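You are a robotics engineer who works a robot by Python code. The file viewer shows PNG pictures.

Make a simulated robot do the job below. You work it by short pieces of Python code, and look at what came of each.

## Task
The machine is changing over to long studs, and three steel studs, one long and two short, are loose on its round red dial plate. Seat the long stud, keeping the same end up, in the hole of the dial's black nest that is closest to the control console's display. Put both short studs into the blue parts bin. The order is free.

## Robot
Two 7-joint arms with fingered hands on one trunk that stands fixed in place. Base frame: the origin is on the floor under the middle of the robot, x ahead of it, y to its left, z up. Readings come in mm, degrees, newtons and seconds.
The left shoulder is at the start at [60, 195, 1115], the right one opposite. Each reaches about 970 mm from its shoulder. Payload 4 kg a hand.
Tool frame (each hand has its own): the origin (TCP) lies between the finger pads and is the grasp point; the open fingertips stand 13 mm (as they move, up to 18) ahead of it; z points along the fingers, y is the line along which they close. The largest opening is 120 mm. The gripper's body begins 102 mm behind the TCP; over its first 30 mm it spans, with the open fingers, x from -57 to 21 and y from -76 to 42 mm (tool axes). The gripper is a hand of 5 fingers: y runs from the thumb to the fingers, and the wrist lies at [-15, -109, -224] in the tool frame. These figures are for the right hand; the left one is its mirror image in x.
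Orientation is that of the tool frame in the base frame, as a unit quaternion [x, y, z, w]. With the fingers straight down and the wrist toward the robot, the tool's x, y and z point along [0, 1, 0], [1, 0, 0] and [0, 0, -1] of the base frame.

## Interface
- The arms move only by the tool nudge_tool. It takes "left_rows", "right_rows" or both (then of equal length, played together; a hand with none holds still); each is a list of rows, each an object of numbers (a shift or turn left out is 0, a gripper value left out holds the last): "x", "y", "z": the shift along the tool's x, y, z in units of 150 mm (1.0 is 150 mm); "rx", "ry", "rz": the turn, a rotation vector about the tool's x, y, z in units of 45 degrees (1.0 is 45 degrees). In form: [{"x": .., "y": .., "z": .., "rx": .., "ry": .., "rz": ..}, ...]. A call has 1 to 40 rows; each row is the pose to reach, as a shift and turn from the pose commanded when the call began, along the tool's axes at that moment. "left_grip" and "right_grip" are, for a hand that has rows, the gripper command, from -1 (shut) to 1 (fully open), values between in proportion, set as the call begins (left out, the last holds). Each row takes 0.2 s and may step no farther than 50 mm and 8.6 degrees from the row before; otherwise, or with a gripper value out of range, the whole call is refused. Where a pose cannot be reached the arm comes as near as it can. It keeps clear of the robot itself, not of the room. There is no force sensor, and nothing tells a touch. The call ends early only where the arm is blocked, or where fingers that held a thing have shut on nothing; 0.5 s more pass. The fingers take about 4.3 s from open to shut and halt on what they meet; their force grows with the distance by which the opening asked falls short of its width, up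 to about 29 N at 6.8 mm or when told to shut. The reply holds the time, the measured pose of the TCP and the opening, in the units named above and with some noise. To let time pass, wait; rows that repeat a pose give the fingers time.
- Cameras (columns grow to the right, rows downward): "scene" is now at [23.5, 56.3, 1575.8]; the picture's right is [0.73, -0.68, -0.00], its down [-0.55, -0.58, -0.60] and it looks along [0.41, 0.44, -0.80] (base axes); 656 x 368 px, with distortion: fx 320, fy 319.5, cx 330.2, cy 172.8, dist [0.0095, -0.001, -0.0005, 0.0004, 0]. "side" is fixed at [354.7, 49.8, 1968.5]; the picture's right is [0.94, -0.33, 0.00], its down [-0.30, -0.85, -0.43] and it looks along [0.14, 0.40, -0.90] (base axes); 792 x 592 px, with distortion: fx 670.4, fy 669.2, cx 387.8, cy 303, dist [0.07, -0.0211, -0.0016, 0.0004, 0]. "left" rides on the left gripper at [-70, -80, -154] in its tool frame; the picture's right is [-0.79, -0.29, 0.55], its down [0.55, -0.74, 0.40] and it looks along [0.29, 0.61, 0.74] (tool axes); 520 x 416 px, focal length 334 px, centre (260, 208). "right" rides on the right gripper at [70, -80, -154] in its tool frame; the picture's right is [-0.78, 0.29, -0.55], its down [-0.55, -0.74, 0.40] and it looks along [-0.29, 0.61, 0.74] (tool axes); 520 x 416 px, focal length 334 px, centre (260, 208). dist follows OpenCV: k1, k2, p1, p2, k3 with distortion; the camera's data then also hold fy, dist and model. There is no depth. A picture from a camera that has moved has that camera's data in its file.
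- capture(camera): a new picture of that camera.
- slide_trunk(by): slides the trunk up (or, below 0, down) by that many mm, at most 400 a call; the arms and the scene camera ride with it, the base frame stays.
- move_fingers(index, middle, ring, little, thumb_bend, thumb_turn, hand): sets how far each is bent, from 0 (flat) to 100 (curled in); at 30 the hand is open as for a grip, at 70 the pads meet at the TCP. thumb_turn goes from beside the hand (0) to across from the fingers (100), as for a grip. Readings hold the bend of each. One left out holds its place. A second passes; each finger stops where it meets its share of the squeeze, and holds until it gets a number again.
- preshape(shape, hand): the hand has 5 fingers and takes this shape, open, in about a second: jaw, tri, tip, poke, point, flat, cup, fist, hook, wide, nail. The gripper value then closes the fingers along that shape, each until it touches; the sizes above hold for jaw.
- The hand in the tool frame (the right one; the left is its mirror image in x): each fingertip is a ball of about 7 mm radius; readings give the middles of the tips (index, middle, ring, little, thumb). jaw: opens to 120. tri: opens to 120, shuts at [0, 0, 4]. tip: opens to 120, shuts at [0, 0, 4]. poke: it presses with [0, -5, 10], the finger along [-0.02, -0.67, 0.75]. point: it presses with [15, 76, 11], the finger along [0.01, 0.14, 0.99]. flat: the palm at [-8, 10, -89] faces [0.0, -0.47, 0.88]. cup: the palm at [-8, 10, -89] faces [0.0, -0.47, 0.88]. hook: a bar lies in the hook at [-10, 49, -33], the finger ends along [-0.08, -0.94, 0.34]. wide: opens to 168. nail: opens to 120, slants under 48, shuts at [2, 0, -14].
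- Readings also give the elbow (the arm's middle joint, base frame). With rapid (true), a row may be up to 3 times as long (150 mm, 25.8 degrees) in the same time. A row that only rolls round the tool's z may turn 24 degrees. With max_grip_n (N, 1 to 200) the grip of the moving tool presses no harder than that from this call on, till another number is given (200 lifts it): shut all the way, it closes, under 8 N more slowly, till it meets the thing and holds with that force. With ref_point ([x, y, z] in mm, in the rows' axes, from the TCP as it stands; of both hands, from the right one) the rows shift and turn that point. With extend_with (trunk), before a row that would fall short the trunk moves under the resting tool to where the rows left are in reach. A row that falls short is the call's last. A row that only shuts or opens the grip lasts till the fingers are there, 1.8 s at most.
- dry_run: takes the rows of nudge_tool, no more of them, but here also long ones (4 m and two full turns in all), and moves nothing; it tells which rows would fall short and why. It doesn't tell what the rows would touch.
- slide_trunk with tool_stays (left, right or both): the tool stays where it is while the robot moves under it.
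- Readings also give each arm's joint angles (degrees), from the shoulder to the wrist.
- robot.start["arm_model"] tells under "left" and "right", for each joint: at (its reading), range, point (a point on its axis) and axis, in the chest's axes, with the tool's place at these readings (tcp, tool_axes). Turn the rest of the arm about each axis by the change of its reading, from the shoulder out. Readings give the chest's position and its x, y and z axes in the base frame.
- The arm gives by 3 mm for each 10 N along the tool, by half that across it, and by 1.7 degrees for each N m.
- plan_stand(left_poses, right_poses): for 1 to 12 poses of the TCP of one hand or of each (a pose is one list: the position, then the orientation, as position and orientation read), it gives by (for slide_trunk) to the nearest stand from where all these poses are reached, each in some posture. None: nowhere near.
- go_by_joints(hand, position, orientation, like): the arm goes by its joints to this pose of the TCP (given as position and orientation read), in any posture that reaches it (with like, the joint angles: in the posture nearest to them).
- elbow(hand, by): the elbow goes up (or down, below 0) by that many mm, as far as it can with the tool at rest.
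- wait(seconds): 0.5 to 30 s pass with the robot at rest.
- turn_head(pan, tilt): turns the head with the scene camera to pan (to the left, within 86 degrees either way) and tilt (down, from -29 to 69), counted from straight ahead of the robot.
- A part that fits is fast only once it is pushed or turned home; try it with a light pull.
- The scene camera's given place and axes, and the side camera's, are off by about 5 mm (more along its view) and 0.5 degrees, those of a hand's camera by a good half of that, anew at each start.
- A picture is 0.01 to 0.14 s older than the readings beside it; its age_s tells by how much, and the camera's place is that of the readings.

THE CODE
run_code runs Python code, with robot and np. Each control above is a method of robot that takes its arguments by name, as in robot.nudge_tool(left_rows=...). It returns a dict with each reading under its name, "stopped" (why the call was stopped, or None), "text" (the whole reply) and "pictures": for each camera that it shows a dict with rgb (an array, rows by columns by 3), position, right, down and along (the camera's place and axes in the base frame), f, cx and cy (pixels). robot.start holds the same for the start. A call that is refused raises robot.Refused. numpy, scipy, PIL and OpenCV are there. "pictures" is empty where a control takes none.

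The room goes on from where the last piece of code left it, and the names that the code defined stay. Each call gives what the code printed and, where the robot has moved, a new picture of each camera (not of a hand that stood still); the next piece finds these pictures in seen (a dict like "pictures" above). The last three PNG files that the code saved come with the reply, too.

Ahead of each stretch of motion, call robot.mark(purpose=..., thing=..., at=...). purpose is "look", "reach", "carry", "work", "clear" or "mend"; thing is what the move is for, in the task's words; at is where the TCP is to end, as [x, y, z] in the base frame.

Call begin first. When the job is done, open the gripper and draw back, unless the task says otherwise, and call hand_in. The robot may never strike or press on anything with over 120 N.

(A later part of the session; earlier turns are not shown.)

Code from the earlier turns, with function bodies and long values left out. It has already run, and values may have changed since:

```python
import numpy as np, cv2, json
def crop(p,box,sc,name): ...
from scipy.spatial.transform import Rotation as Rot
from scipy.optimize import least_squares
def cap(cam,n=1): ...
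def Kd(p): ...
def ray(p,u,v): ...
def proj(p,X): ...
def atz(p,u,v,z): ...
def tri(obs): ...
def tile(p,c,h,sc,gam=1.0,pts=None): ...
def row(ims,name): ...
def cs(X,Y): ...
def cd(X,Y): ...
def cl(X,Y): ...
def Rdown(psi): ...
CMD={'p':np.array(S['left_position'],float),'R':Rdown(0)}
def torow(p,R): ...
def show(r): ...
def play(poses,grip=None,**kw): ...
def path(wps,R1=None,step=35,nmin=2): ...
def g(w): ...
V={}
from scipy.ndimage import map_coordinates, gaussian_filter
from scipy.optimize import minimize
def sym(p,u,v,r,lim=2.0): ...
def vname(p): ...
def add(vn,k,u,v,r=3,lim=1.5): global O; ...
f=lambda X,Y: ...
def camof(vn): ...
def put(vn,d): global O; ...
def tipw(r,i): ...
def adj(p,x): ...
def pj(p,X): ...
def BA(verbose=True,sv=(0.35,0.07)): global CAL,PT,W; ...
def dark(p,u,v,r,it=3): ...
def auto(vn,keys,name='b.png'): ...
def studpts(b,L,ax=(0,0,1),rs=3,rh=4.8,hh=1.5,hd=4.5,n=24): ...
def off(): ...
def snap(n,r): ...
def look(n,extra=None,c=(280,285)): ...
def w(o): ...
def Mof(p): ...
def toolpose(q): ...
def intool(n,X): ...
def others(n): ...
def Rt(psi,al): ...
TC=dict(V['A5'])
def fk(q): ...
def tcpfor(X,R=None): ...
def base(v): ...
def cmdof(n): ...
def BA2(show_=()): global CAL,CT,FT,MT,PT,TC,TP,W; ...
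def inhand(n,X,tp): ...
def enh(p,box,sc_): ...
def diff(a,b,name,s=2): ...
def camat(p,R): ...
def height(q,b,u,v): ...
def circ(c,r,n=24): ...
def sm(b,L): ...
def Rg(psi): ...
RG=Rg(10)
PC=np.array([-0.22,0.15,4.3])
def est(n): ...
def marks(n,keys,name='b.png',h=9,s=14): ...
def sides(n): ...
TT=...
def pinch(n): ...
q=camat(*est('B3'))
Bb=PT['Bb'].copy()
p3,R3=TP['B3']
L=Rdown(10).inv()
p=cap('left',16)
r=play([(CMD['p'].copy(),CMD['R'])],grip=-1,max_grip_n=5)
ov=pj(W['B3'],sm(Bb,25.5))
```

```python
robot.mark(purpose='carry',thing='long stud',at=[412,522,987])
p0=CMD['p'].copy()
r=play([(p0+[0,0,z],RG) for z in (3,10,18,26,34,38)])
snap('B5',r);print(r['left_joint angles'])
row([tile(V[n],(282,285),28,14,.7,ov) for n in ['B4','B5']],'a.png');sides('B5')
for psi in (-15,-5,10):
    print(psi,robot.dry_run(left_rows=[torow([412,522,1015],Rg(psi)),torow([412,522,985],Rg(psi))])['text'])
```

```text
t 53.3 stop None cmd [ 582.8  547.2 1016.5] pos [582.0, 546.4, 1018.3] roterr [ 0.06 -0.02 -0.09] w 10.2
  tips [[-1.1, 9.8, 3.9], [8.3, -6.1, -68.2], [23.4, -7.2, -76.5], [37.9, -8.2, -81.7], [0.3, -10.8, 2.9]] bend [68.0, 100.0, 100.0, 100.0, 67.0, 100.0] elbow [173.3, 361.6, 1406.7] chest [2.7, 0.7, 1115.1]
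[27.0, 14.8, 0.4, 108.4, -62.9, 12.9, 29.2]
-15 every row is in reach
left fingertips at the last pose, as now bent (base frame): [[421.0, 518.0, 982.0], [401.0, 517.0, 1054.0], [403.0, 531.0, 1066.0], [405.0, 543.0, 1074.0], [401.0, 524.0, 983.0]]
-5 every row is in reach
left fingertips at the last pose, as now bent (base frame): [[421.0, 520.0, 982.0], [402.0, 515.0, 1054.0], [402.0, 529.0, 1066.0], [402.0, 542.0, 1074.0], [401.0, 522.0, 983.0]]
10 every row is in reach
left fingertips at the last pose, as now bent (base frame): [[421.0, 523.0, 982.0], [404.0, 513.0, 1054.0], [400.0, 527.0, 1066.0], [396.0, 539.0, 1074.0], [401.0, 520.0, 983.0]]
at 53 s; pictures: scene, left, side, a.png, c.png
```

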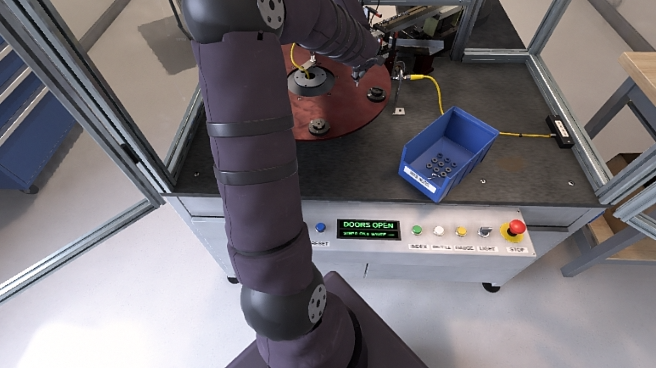

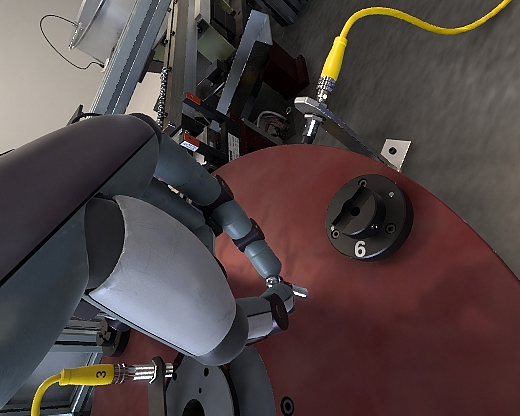

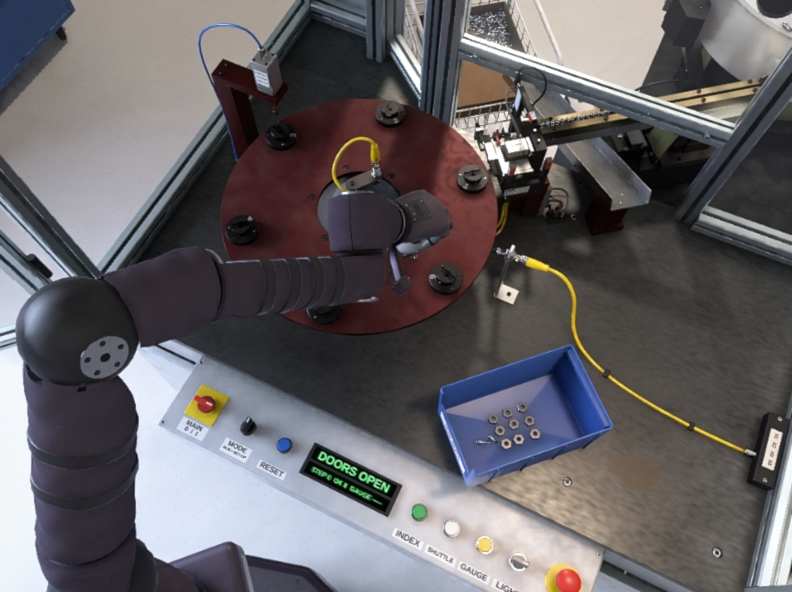

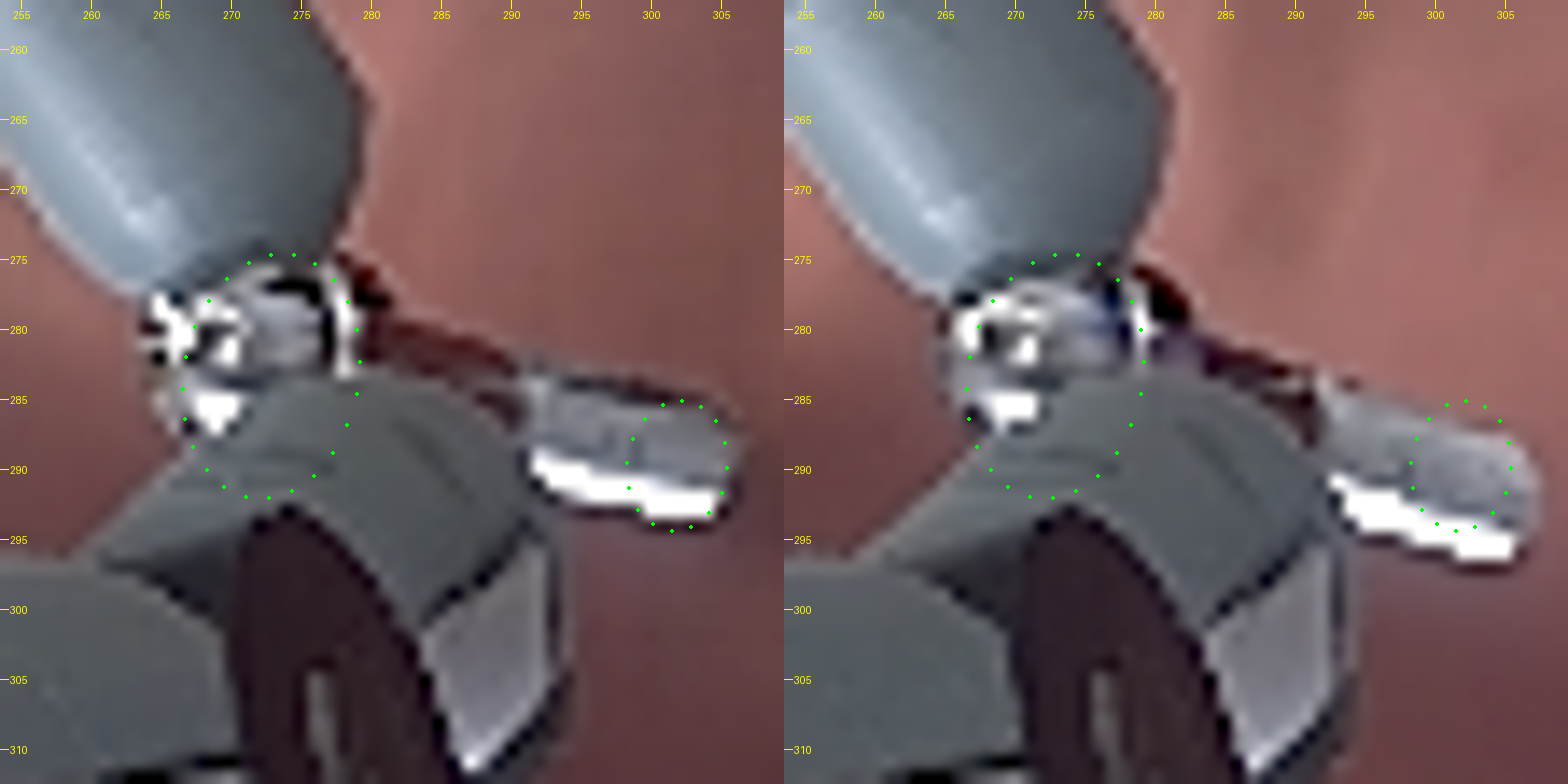

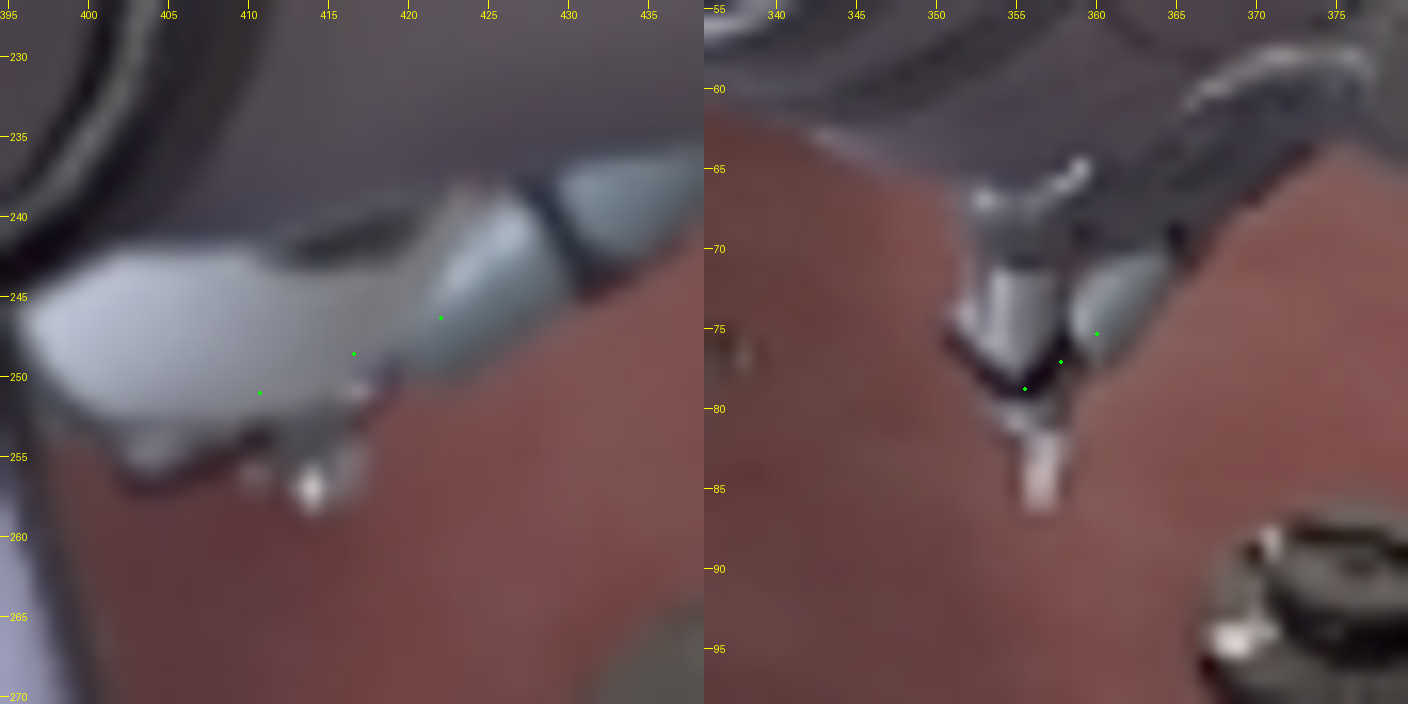

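```python
def held(e,h,dz=-0.4):
    E=atz(W['B3'],*e,Bb[2]+dz);H=atz(W['B3'],*h,Bb[2]+25.45+dz)
    print('shift end',L.apply(E-Bb).round(2),'ring',L.apply(H-Bb-[0,0,25.5]).round(2))
    return R3.inv().apply(E-p3),R3.inv().apply(H-p3)
print(pj(W['B3'],np.array([Bb,Bb+[0,0,25.5]])))
Et,Ht=held((303.6,291.9),(273.0,282.4))
def plumb(R,Et,Ht):
    a=R.apply(Ht-Et);a/=np.linalg.norm(a);w=np.cross(a,[0,0,1]);print('tilt',np.degrees(np.arcsin(np.linalg.norm(w))))
    return Rot.from_rotvec(w)*R
RI=plumb(Rg(0),Et,Ht)
HO=PT['hole5'].copy()
p5,R5=est('B5');a,b=others('B5');print('end in side, scene',pj(a,p5+R5.apply(Et)),pj(b,p5+R5.apply(Et)))
tgt=HO+[0,0,13]-RI.apply(Et)-[-.6,-1.1,1.0]
robot.mark(purpose='carry',thing='long stud',at=list((HO-[0,0,11]-RI.apply(Et)).round()))
ps=path([np.r_[tgt[:2]+[30,4],1017],tgt],RI,step=28);print(np.array([p for p,_ in ps]).round().tolist())
r=play(ps);snap('N1',r);print(r['left_joint angles'])
marks('N1',['hole5','s5a','s5b','s5c','pin5','hole6','s6b','s6c','pin6','d6','bolt1','bolt0','bolt2','foot'])
q=camat(*est('N1'))
def heldpts(Et,Ht):
    ax=(Ht-Et)/np.linalg.norm(Ht-Et);return studpts(Et,25.5,ax,rs=2.7,rh=4.7,n=16)[:-1]
row([tile(V['N1'],(296,290),36,16,.6,np.vstack([pj(TC,heldpts(Et,Ht)),pj(q,circ(HO,3.25,16))]))],'a.png');sides('N1')
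```

```text
[[301.84682472 289.75171088]
 [272.77574601 283.3177758 ]]
shift end [-0.32 -1.58  0.4 ] ring [-0.02  0.65  0.45]
tilt 4.901907254846409
end in side, scene [[415.02058025 256.59430926]] [[356.88202421  84.89242022]]
[[573.0, 546.0, 1017.0], [556.0, 543.0, 1017.0], [534.0, 540.0, 1017.0], [509.0, 536.0, 1017.0], [484.0, 533.0, 1017.0], [459.0, 529.0, 1017.0], [438.0, 526.0, 1017.0], [421.0, 524.0, 1014.0], [412.0, 523.0, 1011.0]]
t 58.2 stop None cmd [ 411.7  522.7 1011.4] pos [413.1, 522.3, 1012.3] roterr [-0.19 -0.01  0.02] w 10.2
  tips [[0.1, 10.0, 4.0], [8.3, -6.1, -68.2], [23.4, -7.2, -76.5], [37.9, -8.2, -81.7], [0.3, -10.8, 2.9]] bend [69.0, 100.0, 100.0, 100.0, 67.0, 100.0] elbow [91.3, 295.0, 1453.7] chest [0.9, 1.2, 1115.1]
[-86.9, 7.9, -131.1, 119.6, 51.8, 19.2, -96.1]
hole5 [319.3 298.3]
s5a [302.1 288.6]
s5b [329.3 338.7]
s5c [351.9 278.7]
pin5 [354.5 317.7]
hole6 [262.6 109.9]
s6b [281.4 112.7]
s6c [255.4 130.8]
pin6 [281.8  95.9]
d6 [266.7 131.9]
bolt1 [230.6 243.6]
bolt0 [211.9 337.1]
bolt2 [199.9 217.1]
foot [318.8 117.7]
at 58 s; pictures: scene, left, side, b.png, a.png, c.png
```

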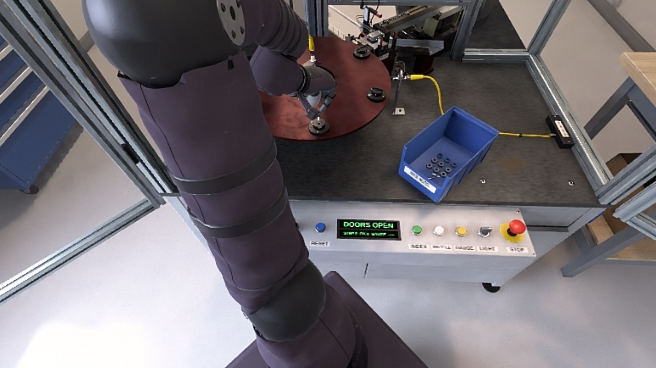

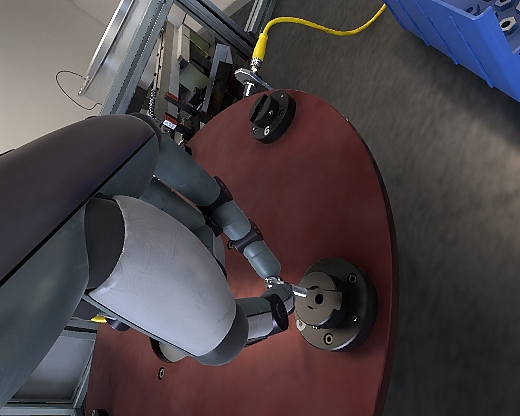

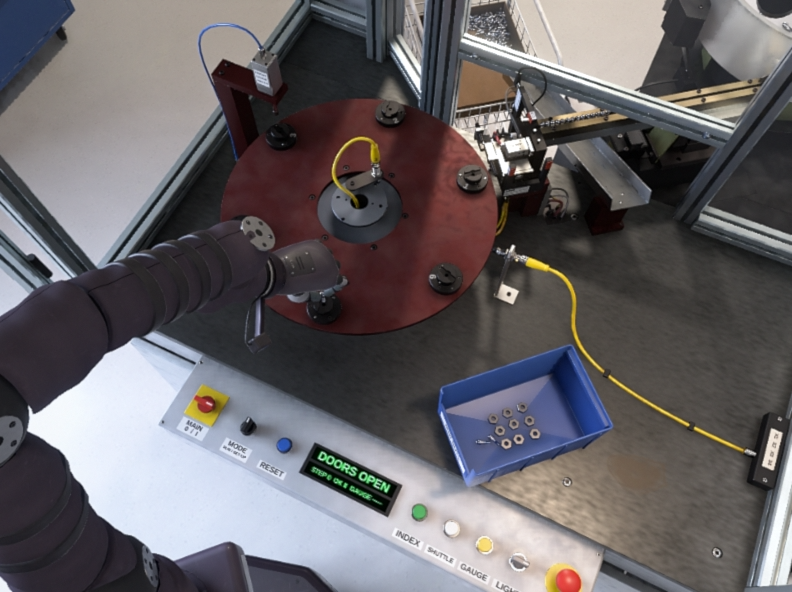

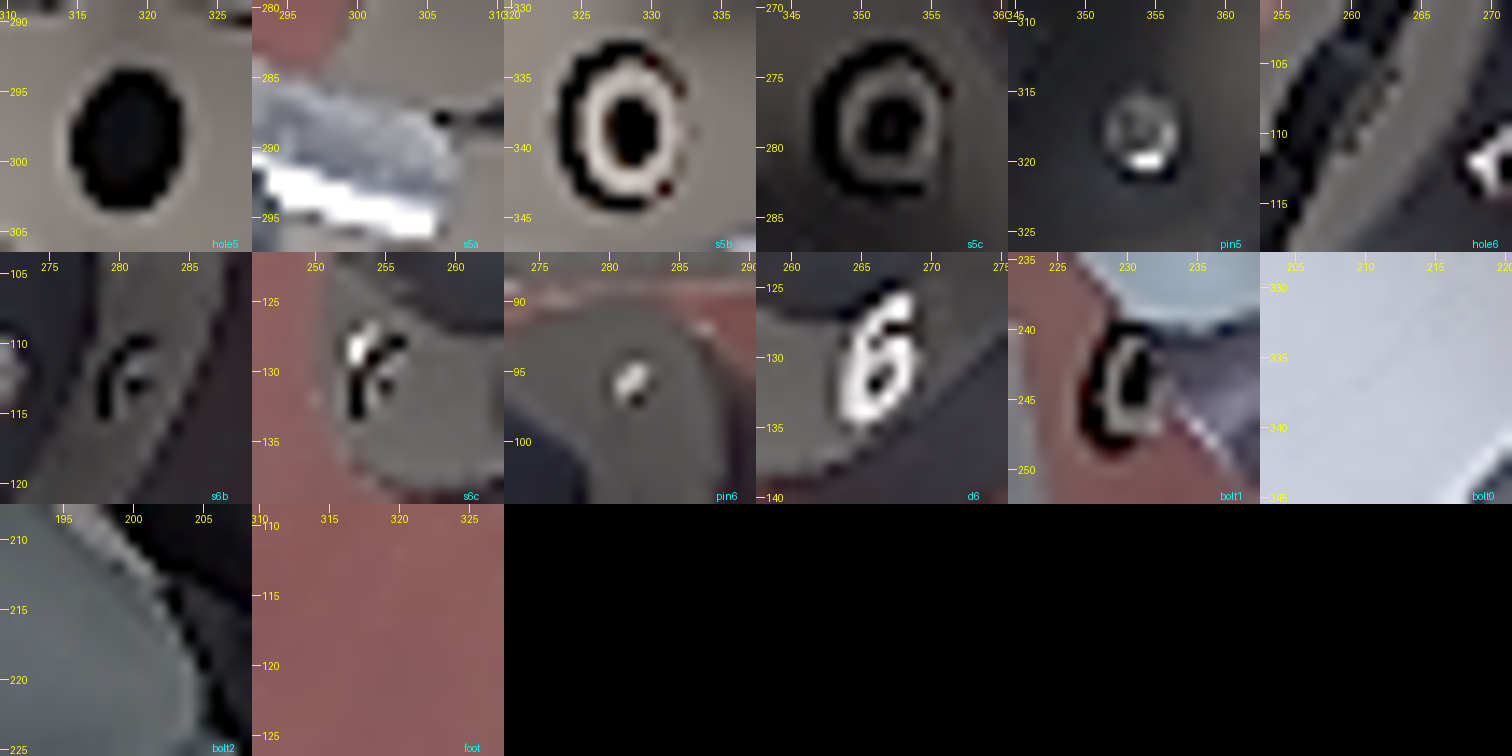

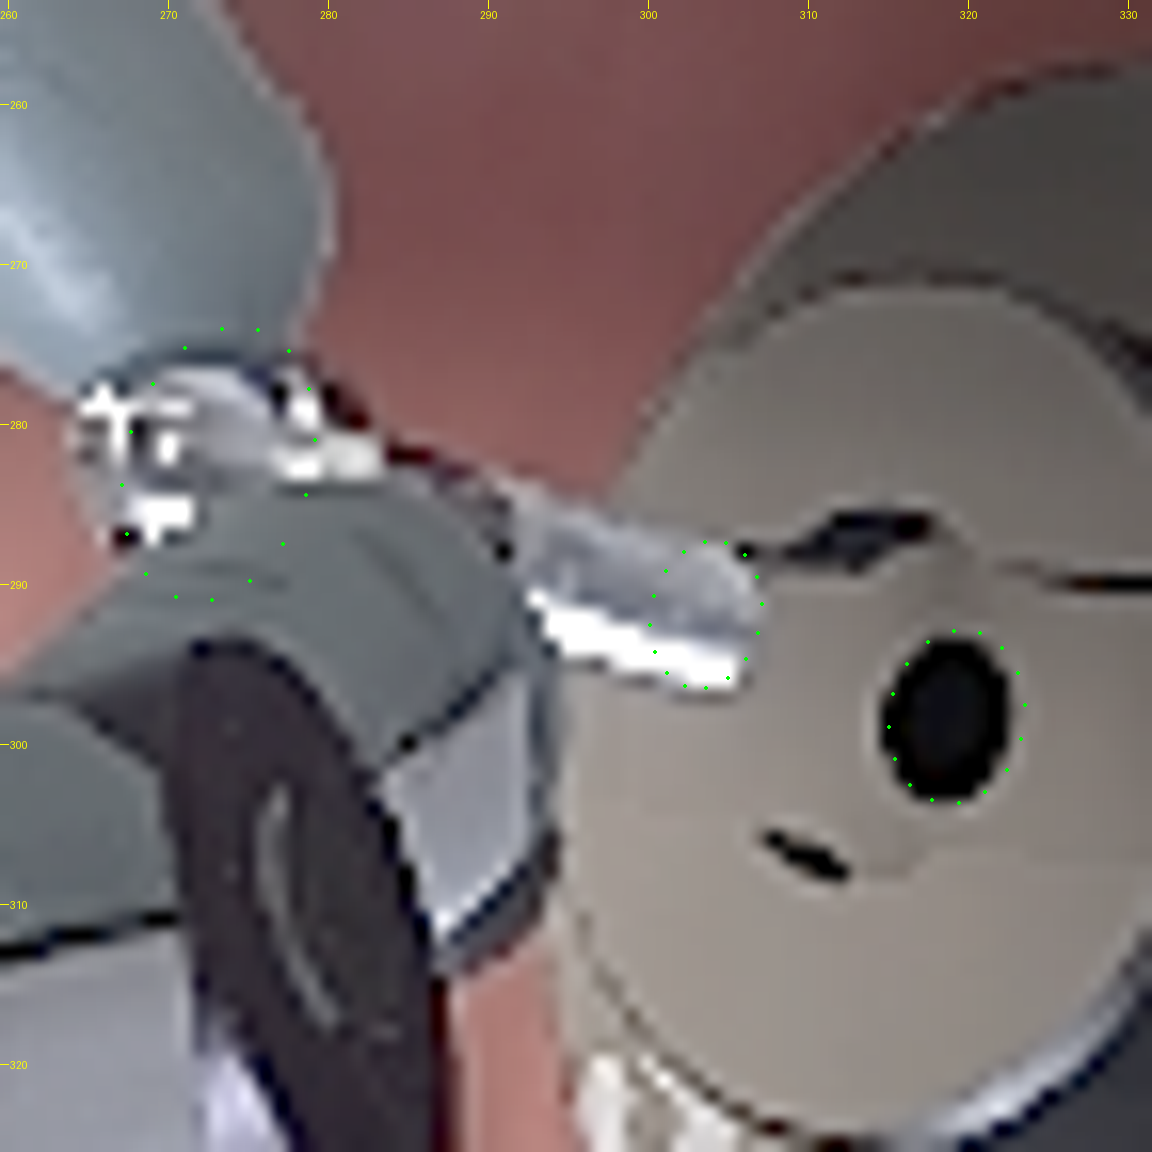

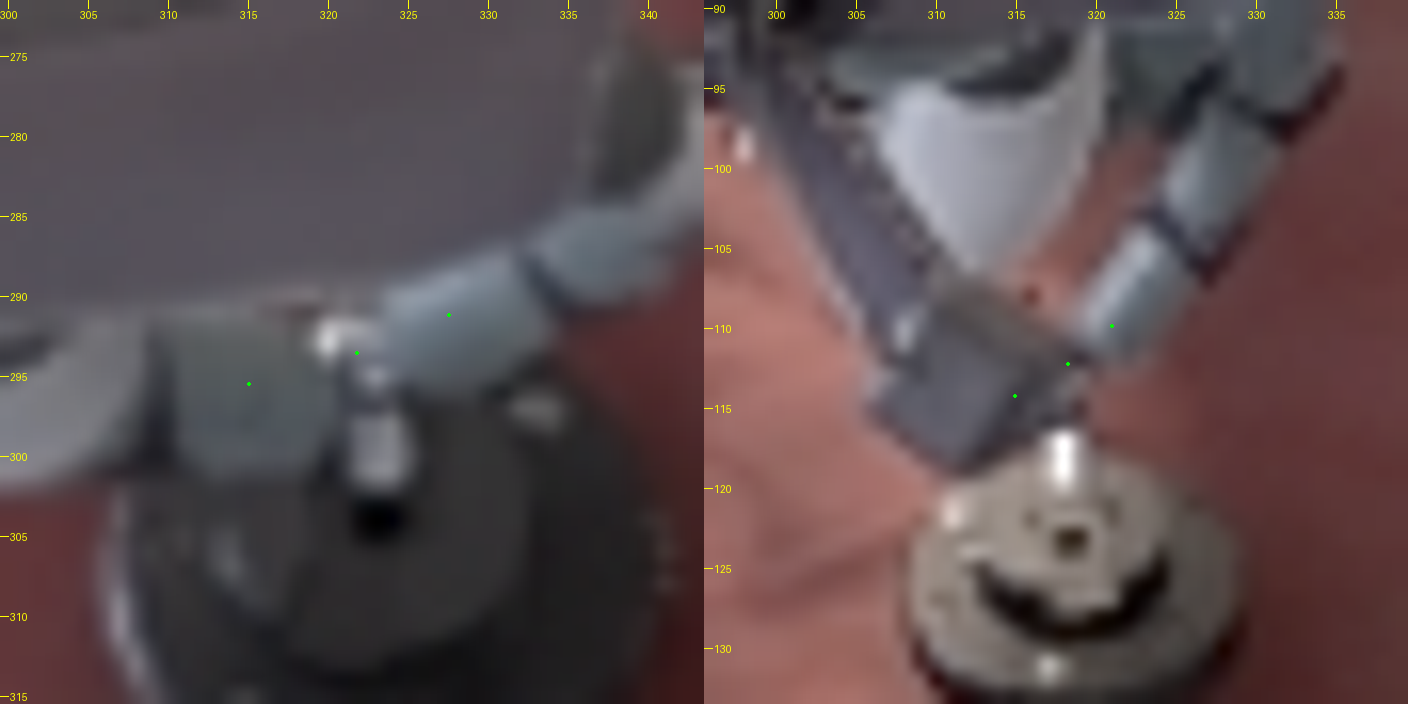

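```python
put('N1',dict(hole5=dark(V['N1'],318.7,298.5,7.5),s5b=(328.6,338.9),s5c=(351.9,278.6),pin5=(353.9,317.9),s6b=(281.1,112.9),s6c=(255,131),pin6=(281.6,95.8),d6=(266.2,131.8),bolt1=(230.4,243.4)))
q=camat(*est('N1'));print('bolt4',pj(q,PT['bolt4']));a=dark(V['N1'],*pj(q,PT['bolt4'])[0],2.5);print(a)
BA2(['Bb','hole5'])
Bb=PT['Bb'].copy();HO=PT['hole5'].copy();p3,R3=TP['B3']
Et,Ht=held((303.6,292.0),(272.9,282.6))
p,R=TP['N1'];Ew=p+R.apply(Et);Hw=p+R.apply(Ht);print('end-hole',Ew-HO,'ring-hole',Hw-HO)
a,b=others('N1');print('side end',pj(a,Ew),'hole',pj(a,HO),'scene',pj(b,Ew),pj(b,HO))
V['sdN1']=cap('side',24)
row([tile(V['sdN1'],(323,298),12,30,.6,pj(a,np.vstack([circ(Ew,2.7,12),circ(Hw,4.7,12),circ(HO,3.25,12)]))),tile(V['N1'],(162,373),9,20,.6)],'a.png')
```

```text
bolt4 [[161.16865346 372.66676631]]
(np.float64(160.44449845680722), np.float64(372.94516809474476))
sc [ 0.31  0.21  2.59 -0.76 -0.29  0.22] +- [2.72 2.49 1.91 0.15 0.16 0.1 ]
sd [ 1.23 -2.34  3.19 -0.24  0.03 -0.14] +- [2.89 2.41 1.16 0.12 0.14 0.07]
L [-0.33  1.51  2.95  0.05  0.4   0.15] +- [0.32 0.3  0.59 0.06 0.07 0.06]
  A1 [-0.44  0.46 -0.32  0.04  0.01  0.  ] rms 0.25 vs cmd (array([ 0.4, -0.8,  1.5]), array([-0.01, -0.12,  0.22])) [('Bh', array([-0.1,  0.9]))]
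  A2 [-0.15  0.07  0.02  0.05  0.05 -0.05] rms 0.16 vs cmd (array([ 0. , -1.5,  1.7]), array([ 0.06, -0.1 ,  0.13])) []
  A3 [-0.05 -0.16  0.14 -0.03 -0.   -0.01] rms 0.14 vs cmd (array([-0.7, -1.1,  1.6]), array([-0.07,  0.01,  0.09])) []
  A4 [-0.2   0.21  0.29  0.07 -0.01 -0.01] rms 0.2 vs cmd (array([-0.5, -1.5,  0.9]), array([0.01, 0.02, 0.12])) []
  A5 [ 0.43  0.07  0.4  -0.02  0.02  0.03] rms 0.26 vs cmd (array([-1. , -0.9,  0.9]), array([-0.08, -0.01,  0.14])) []
  A6 [ 0.22 -0.01  0.11  0.   -0.01 -0.01] rms 0.13 vs cmd (array([-0.8, -1.7,  1.6]), array([-0.19,  0.17,  0.02])) []
  B1 [-0.05 -0.34 -0.1  -0.02  0.01  0.  ] rms 0.21 vs cmd (array([-0.1, -1.6,  1. ]), array([-0.27, -0.06, -0.06])) []
  B2 [ 0.03  0.03  0.41 -0.03  0.01  0.01] rms 0.17 vs cmd (array([-0.4, -0.9,  0.9]), array([ 0.1 ,  0.09, -0.1 ])) []
  B3 [-0.25  0.34 -0.38 -0.02 -0.02 -0.  ] rms 0.07 vs cmd (array([-0. , -1.2,  1.5]), array([-0.01,  0.15, -0.14])) []
  C1 [-0.19 -0.18 -0.14  0.01 -0.    0.01] rms 0.17 vs cmd (array([-0.1, -0.3,  0.4]), array([ 0.18,  0.14, -0.12])) []
  C2 [ 0.2   0.27  0.02 -0.02 -0.   -0.  ] rms 0.12 vs cmd (array([ 0. , -0.9,  0.9]), array([ 0.22,  0.13, -0.09])) []
  C3 [ 0.17 -0.13 -0.14  0.   -0.01  0.01] rms 0.04 vs cmd (array([-0.4, -1.6,  0.6]), array([ 0.2 ,  0.14, -0.01])) []
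  C4 [ 0.14  0.12  0.11 -0.02 -0.04  0.01] rms 0.12 vs cmd (array([-0.1, -0.8,  0.6]), array([ 0.17,  0.13, -0.11])) []
  C5 [-0.07 -0.54  0.06 -0.01 -0.01 -0.06] rms 0.14 vs cmd (array([-0.9, -1.7,  0.8]), array([-0.12,  0.08, -0.  ])) []
  L0 [ 0.19 -0.12 -0.27 -0.    0.    0.05] rms 0.17 vs cmd None []
  N1 [ 0.02 -0.14 -0.18 -0.01  0.01 -0.  ] rms 0.1 vs cmd (array([ 1.1, -0.6,  1.1]), array([-0.21, -0.06, -0.01])) []
Bb [582.57 546.94 950.99] [0.4 0.5 0.6]
hole5 [412.   522.65 970.09] [0.4 0.4 0.7]
shift end [-0.29 -1.63  0.4 ] ring [0.1  0.59 0.45]
end-hole [ 1.67995435  0.42945932 12.92652558] ring-hole [ 1.64915815  0.60664656 38.47549452]
side end [[323.34664141 300.30125749]] hole [[323.11946951 304.1869409 ]] scene [[318.64228658 119.43860152]] [[318.45261652 123.38917165]]
at 58 s; pictures: a.png
```

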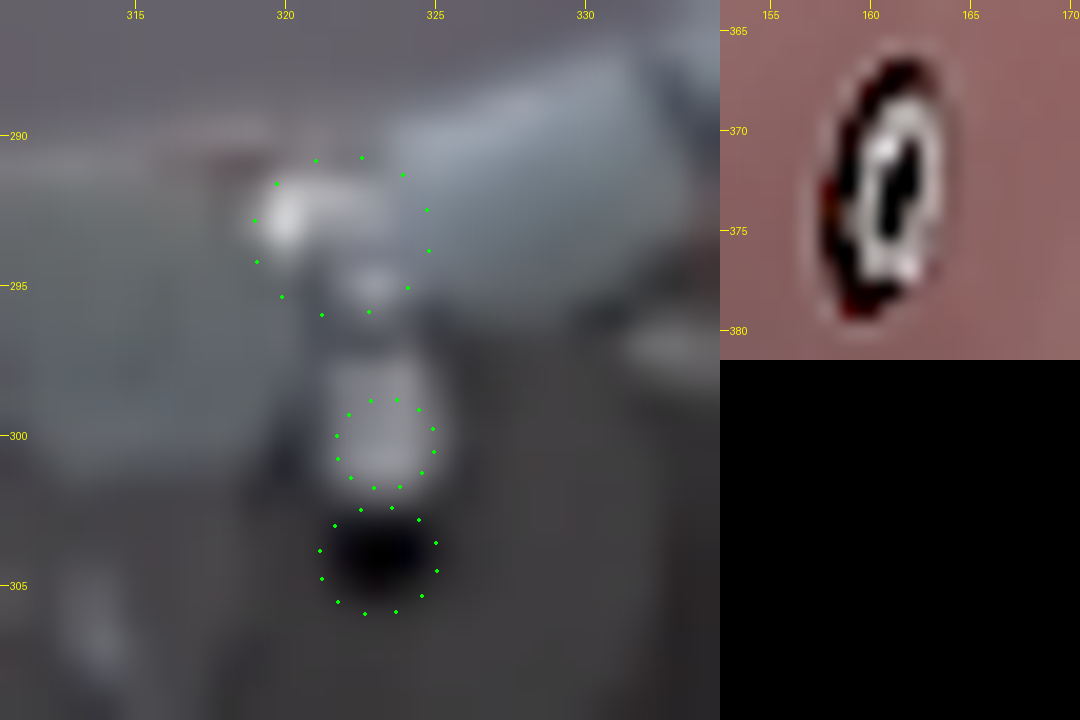

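```python
put('N1',dict(bolt4=(161.4,373)))
p0=CMD['p'].copy();d=np.array([-1.68,-0.43,0])
r=play([(p0+.7*d+[0,0,-4],RI),(p0+d+[0,0,-8.5],RI),(p0+d+[0,0,-11.3],RI)])
snap('N2',r);print(r['left_joint angles'])
def locate(n,ref,keys,h=5):
    # track landmarks from view ref into view n, then fit the hand's pose
    p,R=est(n);c0,R0=cmdof(ref);c1,R1=cmdof(n);pp=TP[ref][0]+c1-c0;Rp=R1*R0.inv()*TP[ref][1]
    G0=gaussian_filter(np.sqrt(V[ref]['rgb'].astype(float).mean(2)),.7);G1=gaussian_filter(np.sqrt(V[n]['rgb'].astype(float).mean(2)),.7)
    q0=camat(*TP[ref]);q1=camat(pp,Rp);obs={}
    for k in keys:
        xs=np.arange(-h,h+.01,.35);X,Y=np.meshgrid(xs,xs);m=X*X+Y*Y<=h*h;P=PT[k]+np.c_[X[m],Y[m],0*X[m]]
        a=pj(q0,P);b=pj(q1,P);t=map_coordinates(G0,a.T[::-1],order=1);t=(t-t.mean())/t.std()
        def f(s):
            u=map_coordinates(G1,(b+s).T[::-1],order=1);return -np.mean(t*(u-u.mean())/(u.std()+1e-9))
        s0=min(((f(np.array([i,j])),i,j) for i in np.arange(-3,3.1,.5) for j in np.arange(-3,3.1,.5)))[1:]
        o=minimize(f,s0,method='Nelder-Mead',options=dict(initial_simplex=np.array(s0)+[[0,0],[.3,0],[0,.3]],xatol=.01))
        print(' ',k,o.x.round(2),round(-o.fun,2))
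        if -o.fun>.85: obs[k]=pj(q1,PT[k])[0]+o.x
    def res(x):
        P_=pp+x[:3];R_=Rot.from_rotvec(np.radians(x[3:]))*Rp;q=camat(P_,R_)
        return np.concatenate([(pj(q,PT[k])[0]-v)/.15 for k,v in obs.items()]+[(P_-p)/.4,np.degrees((R_*R.inv()).as_rotvec())/.08,x[:3]/.6,x[3:]/.1])
    o=least_squares(res,np.zeros(6),loss='soft_l1',f_scale=2);print('off plan',o.x.round(2))
    TP[n]=(pp+o.x[:3],Rot.from_rotvec(np.radians(o.x[3:]))*Rp)
def report(n):
    p,R=TP[n];Ew=p+R.apply(Et);Hw=p+R.apply(Ht);print('end-hole',(Ew-HO).round(2),'ring-hole',(Hw-HO).round(2))
    q=camat(p,R);a,b=others(n)
    row([tile(V[n],(288,288),28,16,.6,np.vstack([pj(TC,heldpts(Et,Ht)),pj(q,circ(HO,3.25,16))])),tile(V[n],pj(q,HO)[0],12,26,.6)],'a.png')
    row([tile(V['sd'+n],(323,300),12,24,.6,pj(a,np.vstack([circ(Ew,2.7,12),circ(Hw,4.7,12)]))),tile(V['sc'+n],(318,121),12,24,.6)],'b.png')
KEYS=['s5b','s5c','pin5','s6c','pin6','d6','bolt4']
locate('N2','N1',KEYS);report('N2')
```

```text
t 59.3 stop None cmd [ 410.   522.2 1000.1] pos [409.4, 521.6, 1000.2] roterr [-0.27  0.07  0.02] w 10.2
  tips [[0.1, 10.0, 4.0], [8.3, -6.1, -68.2], [23.4, -7.2, -76.5], [37.9, -8.2, -81.7], [0.3, -10.8, 2.9]] bend [69.0, 100.0, 100.0, 100.0, 67.0, 100.0] elbow [93.9, 296.6, 1448.9] chest [0.9, 1.2, 1115.3]
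[-80.0, 7.2, -125.4, 120.0, 56.1, 19.2, -101.3]
  s5b [-0.58 -0.95] 0.99
  s5c [-0.67 -0.52] 0.97
  pin5 [-0.42 -0.88] 0.96
  s6c [-0.3  -0.06] 0.92
  pin6 [-0.4   0.38] 0.97
  d6 [-0.3  -0.09] 0.97
  bolt4 [-0.3  -0.48] 0.93
off plan [-0.68 -0.24  0.18 -0.07  0.02 -0.04]
end-hole [-0.69 -0.27  1.8 ] ring-hole [-0.72 -0.06 27.35]
at 59 s; pictures: scene, left, side, a.png, b.png
```

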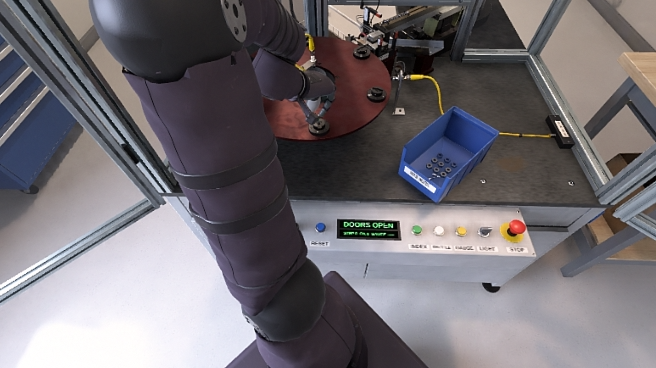

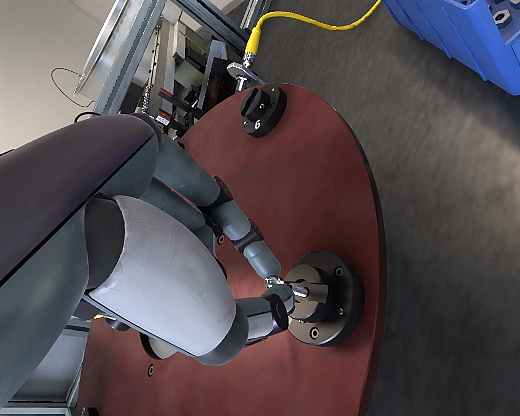

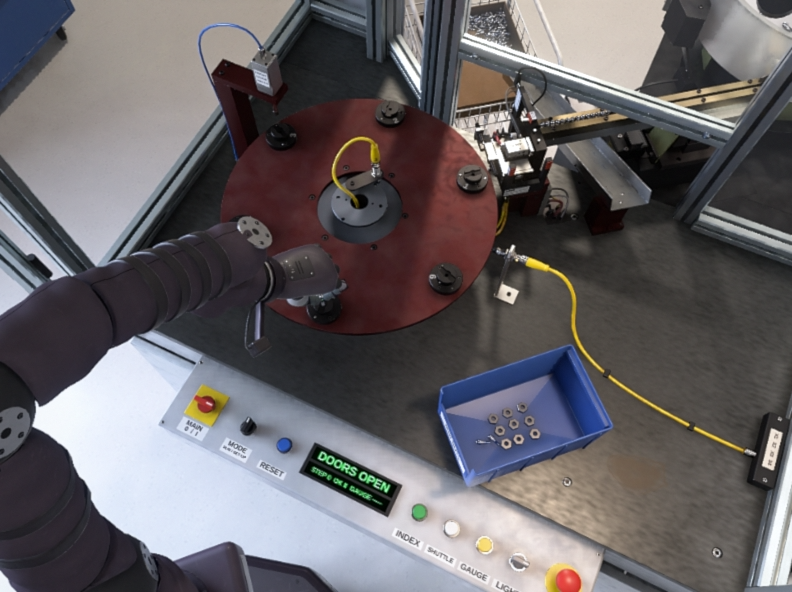

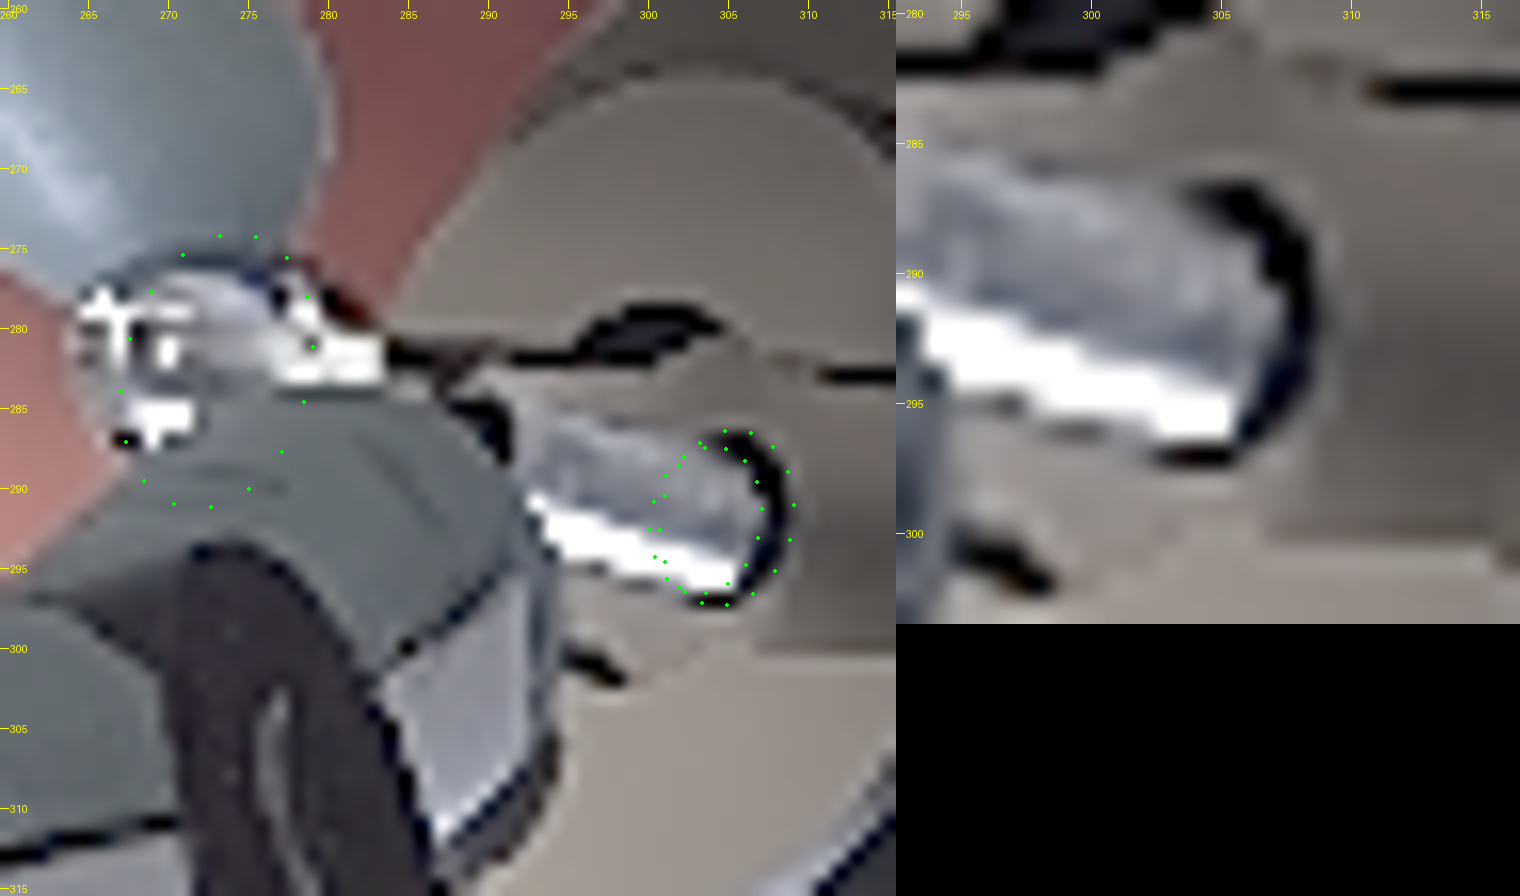

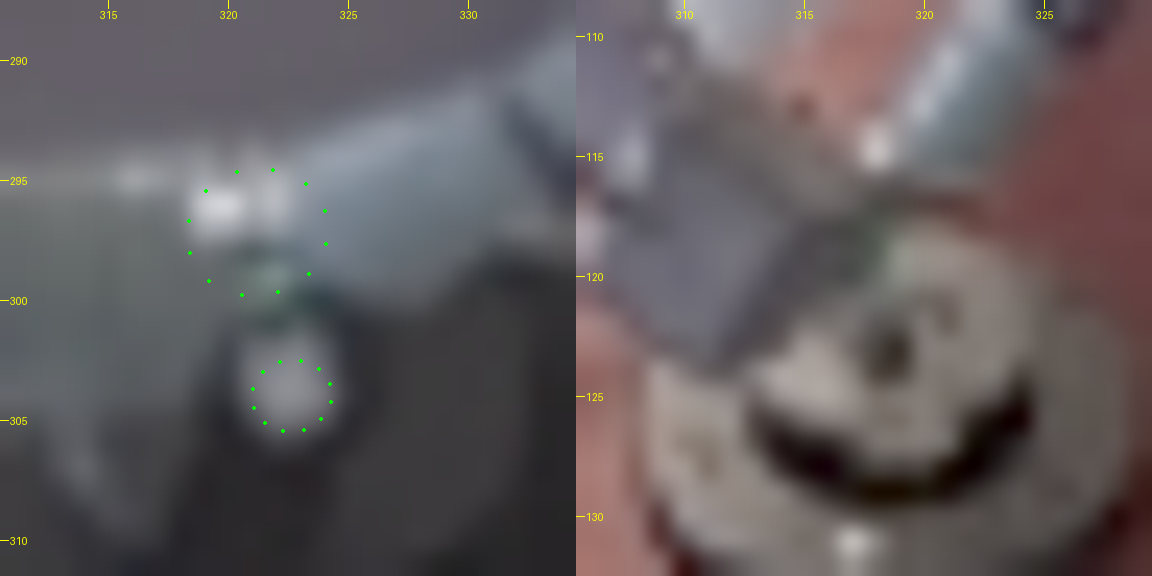

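```python
p0=CMD['p'].copy()
r=play([(p0+[.72,.25,-.9],RI)])
snap('N3',r);print(r['left_joint angles'])
locate('N3','N2',KEYS);report('N3')
```

```text
t 59.8 stop None cmd [410.8 522.5 999.2] pos [409.6, 522.0, 1000.6] roterr [-0.36 -0.03  0.17] w 10.2
  tips [[0.1, 10.0, 4.0], [8.3, -6.1, -68.2], [23.4, -7.2, -76.5], [37.9, -8.2, -81.7], [0.3, -10.8, 2.9]] bend [69.0, 100.0, 100.0, 100.0, 67.0, 100.0] elbow [90.8, 303.3, 1450.1] chest [0.9, 1.2, 1115.3]
[-80.1, 7.0, -125.4, 120.0, 56.2, 19.0, -101.5]
  s5b [-0.72 -1.08] 0.98
  s5c [-0.83 -0.9 ] 0.98
  pin5 [-0.72 -1.15] 0.95
  s6c [ 0.06 -0.42] 0.88
  pin6 [-0.38  0.  ] 0.98
  d6 [-0.32 -0.3 ] 0.97
  bolt4 [-0.23 -0.76] 0.97
off plan [-0.79 -0.18  0.02 -0.04 -0.    0.01]
end-hole [-0.76 -0.23  0.92] ring-hole [-0.78 -0.   26.47]
at 60 s; pictures: scene, side, a.png, b.png
```

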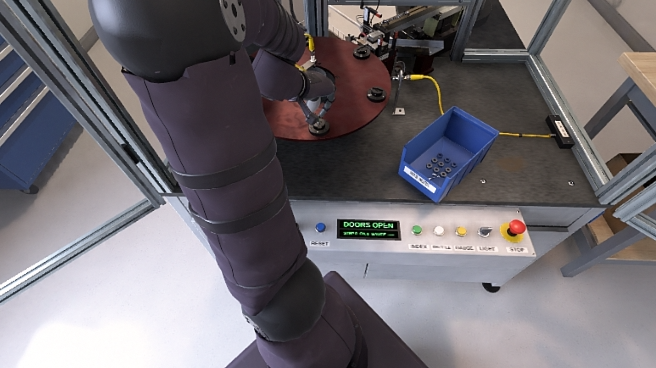

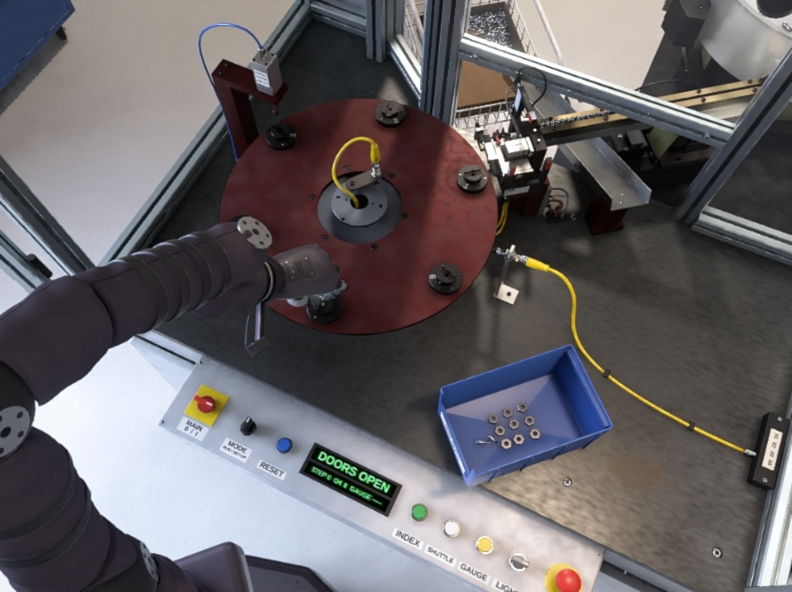

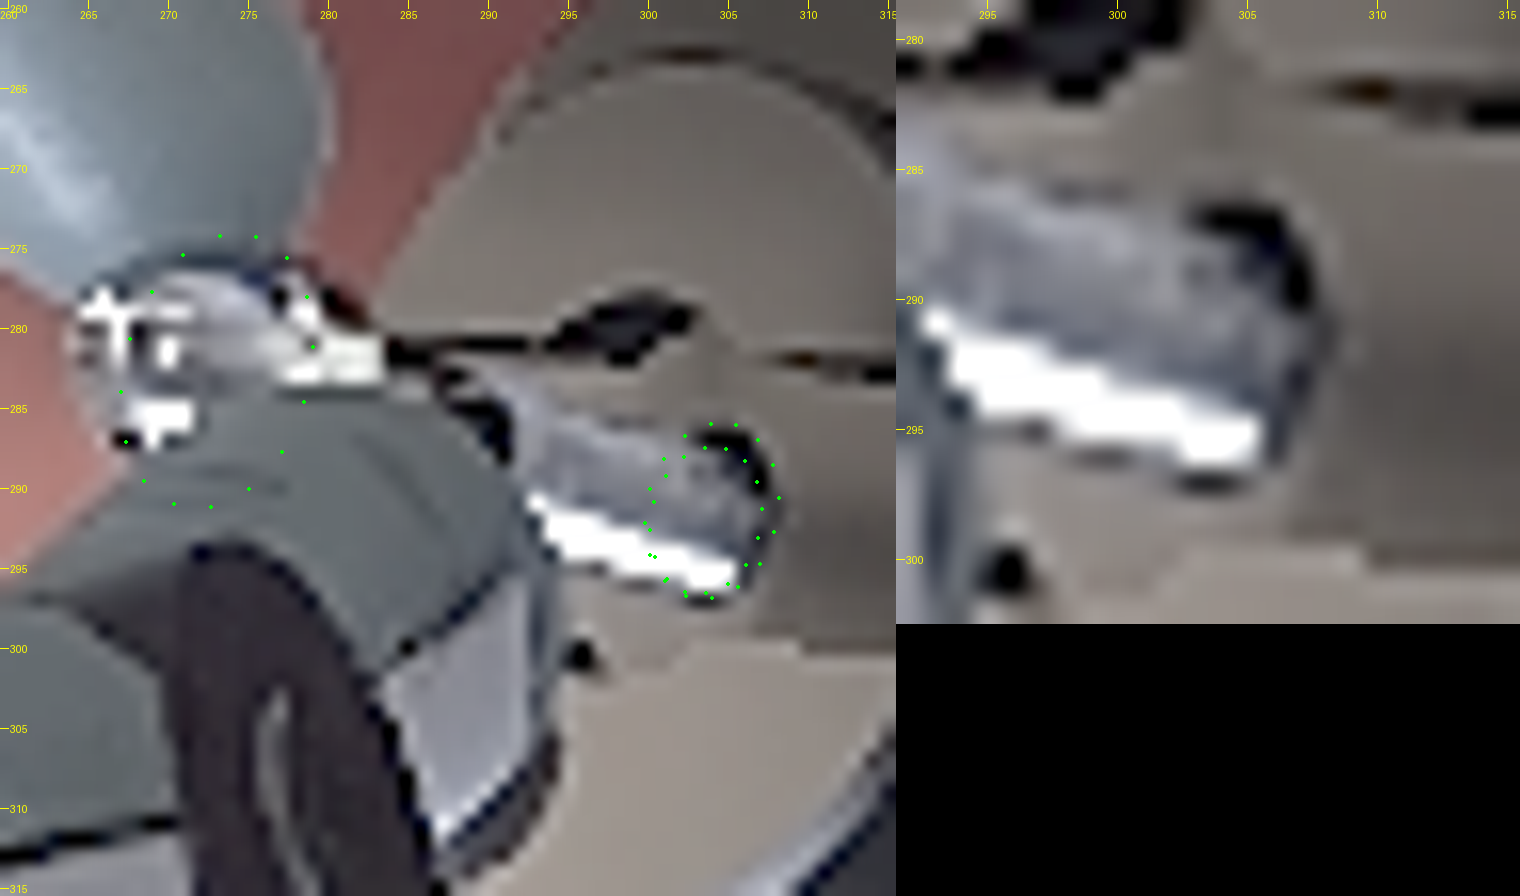

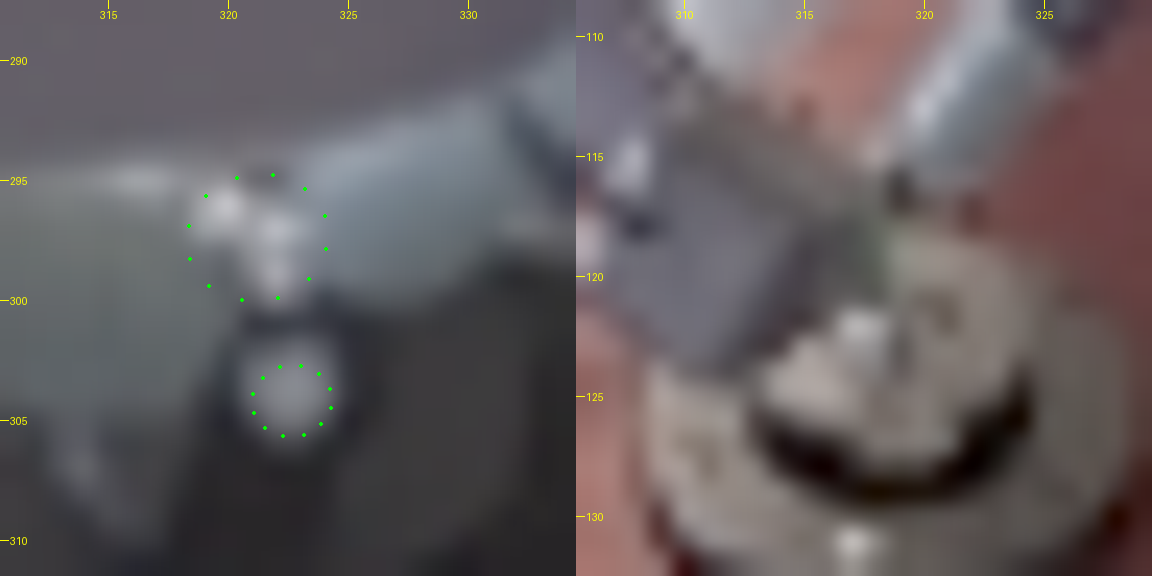

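```python
p0=CMD['p'].copy()
r=play([(p0+[.8,.25,0],RI)])
snap('N4',r);print(r['left_joint angles'])
locate('N4','N3',KEYS);report('N4')
```

```text
t 60.2 stop None cmd [411.6 522.7 999.2] pos [410.4, 522.0, 999.7] roterr [-0.36 -0.03  0.17] w 10.2
  tips [[0.1, 10.0, 4.0], [8.3, -6.1, -68.2], [23.4, -7.2, -76.5], [37.9, -8.2, -81.7], [0.3, -10.8, 2.9]] bend [69.0, 100.0, 100.0, 100.0, 67.0, 100.0] elbow [90.8, 300.8, 1450.6] chest [0.9, 1.2, 1115.3]
[-79.9, 6.8, -125.1, 119.9, 55.7, 18.8, -101.0]
  s5b [0.25 0.11] 0.99
  s5c [ 0.38 -0.06] 0.98
  pin5 [0.49 0.01] 0.97
  s6c [-0.23 -0.26] 0.95
  pin6 [ 0.23 -0.41] 0.97
  d6 [ 0.2  -0.25] 0.97
  bolt4 [-0.08  0.01] 0.96
off plan [ 0.27  0.36 -0.26 -0.    0.01  0.02]
end-hole [0.31 0.39 0.66] ring-hole [ 0.29  0.61 26.21]
at 60 s; pictures: scene, side, a.png, b.png
```

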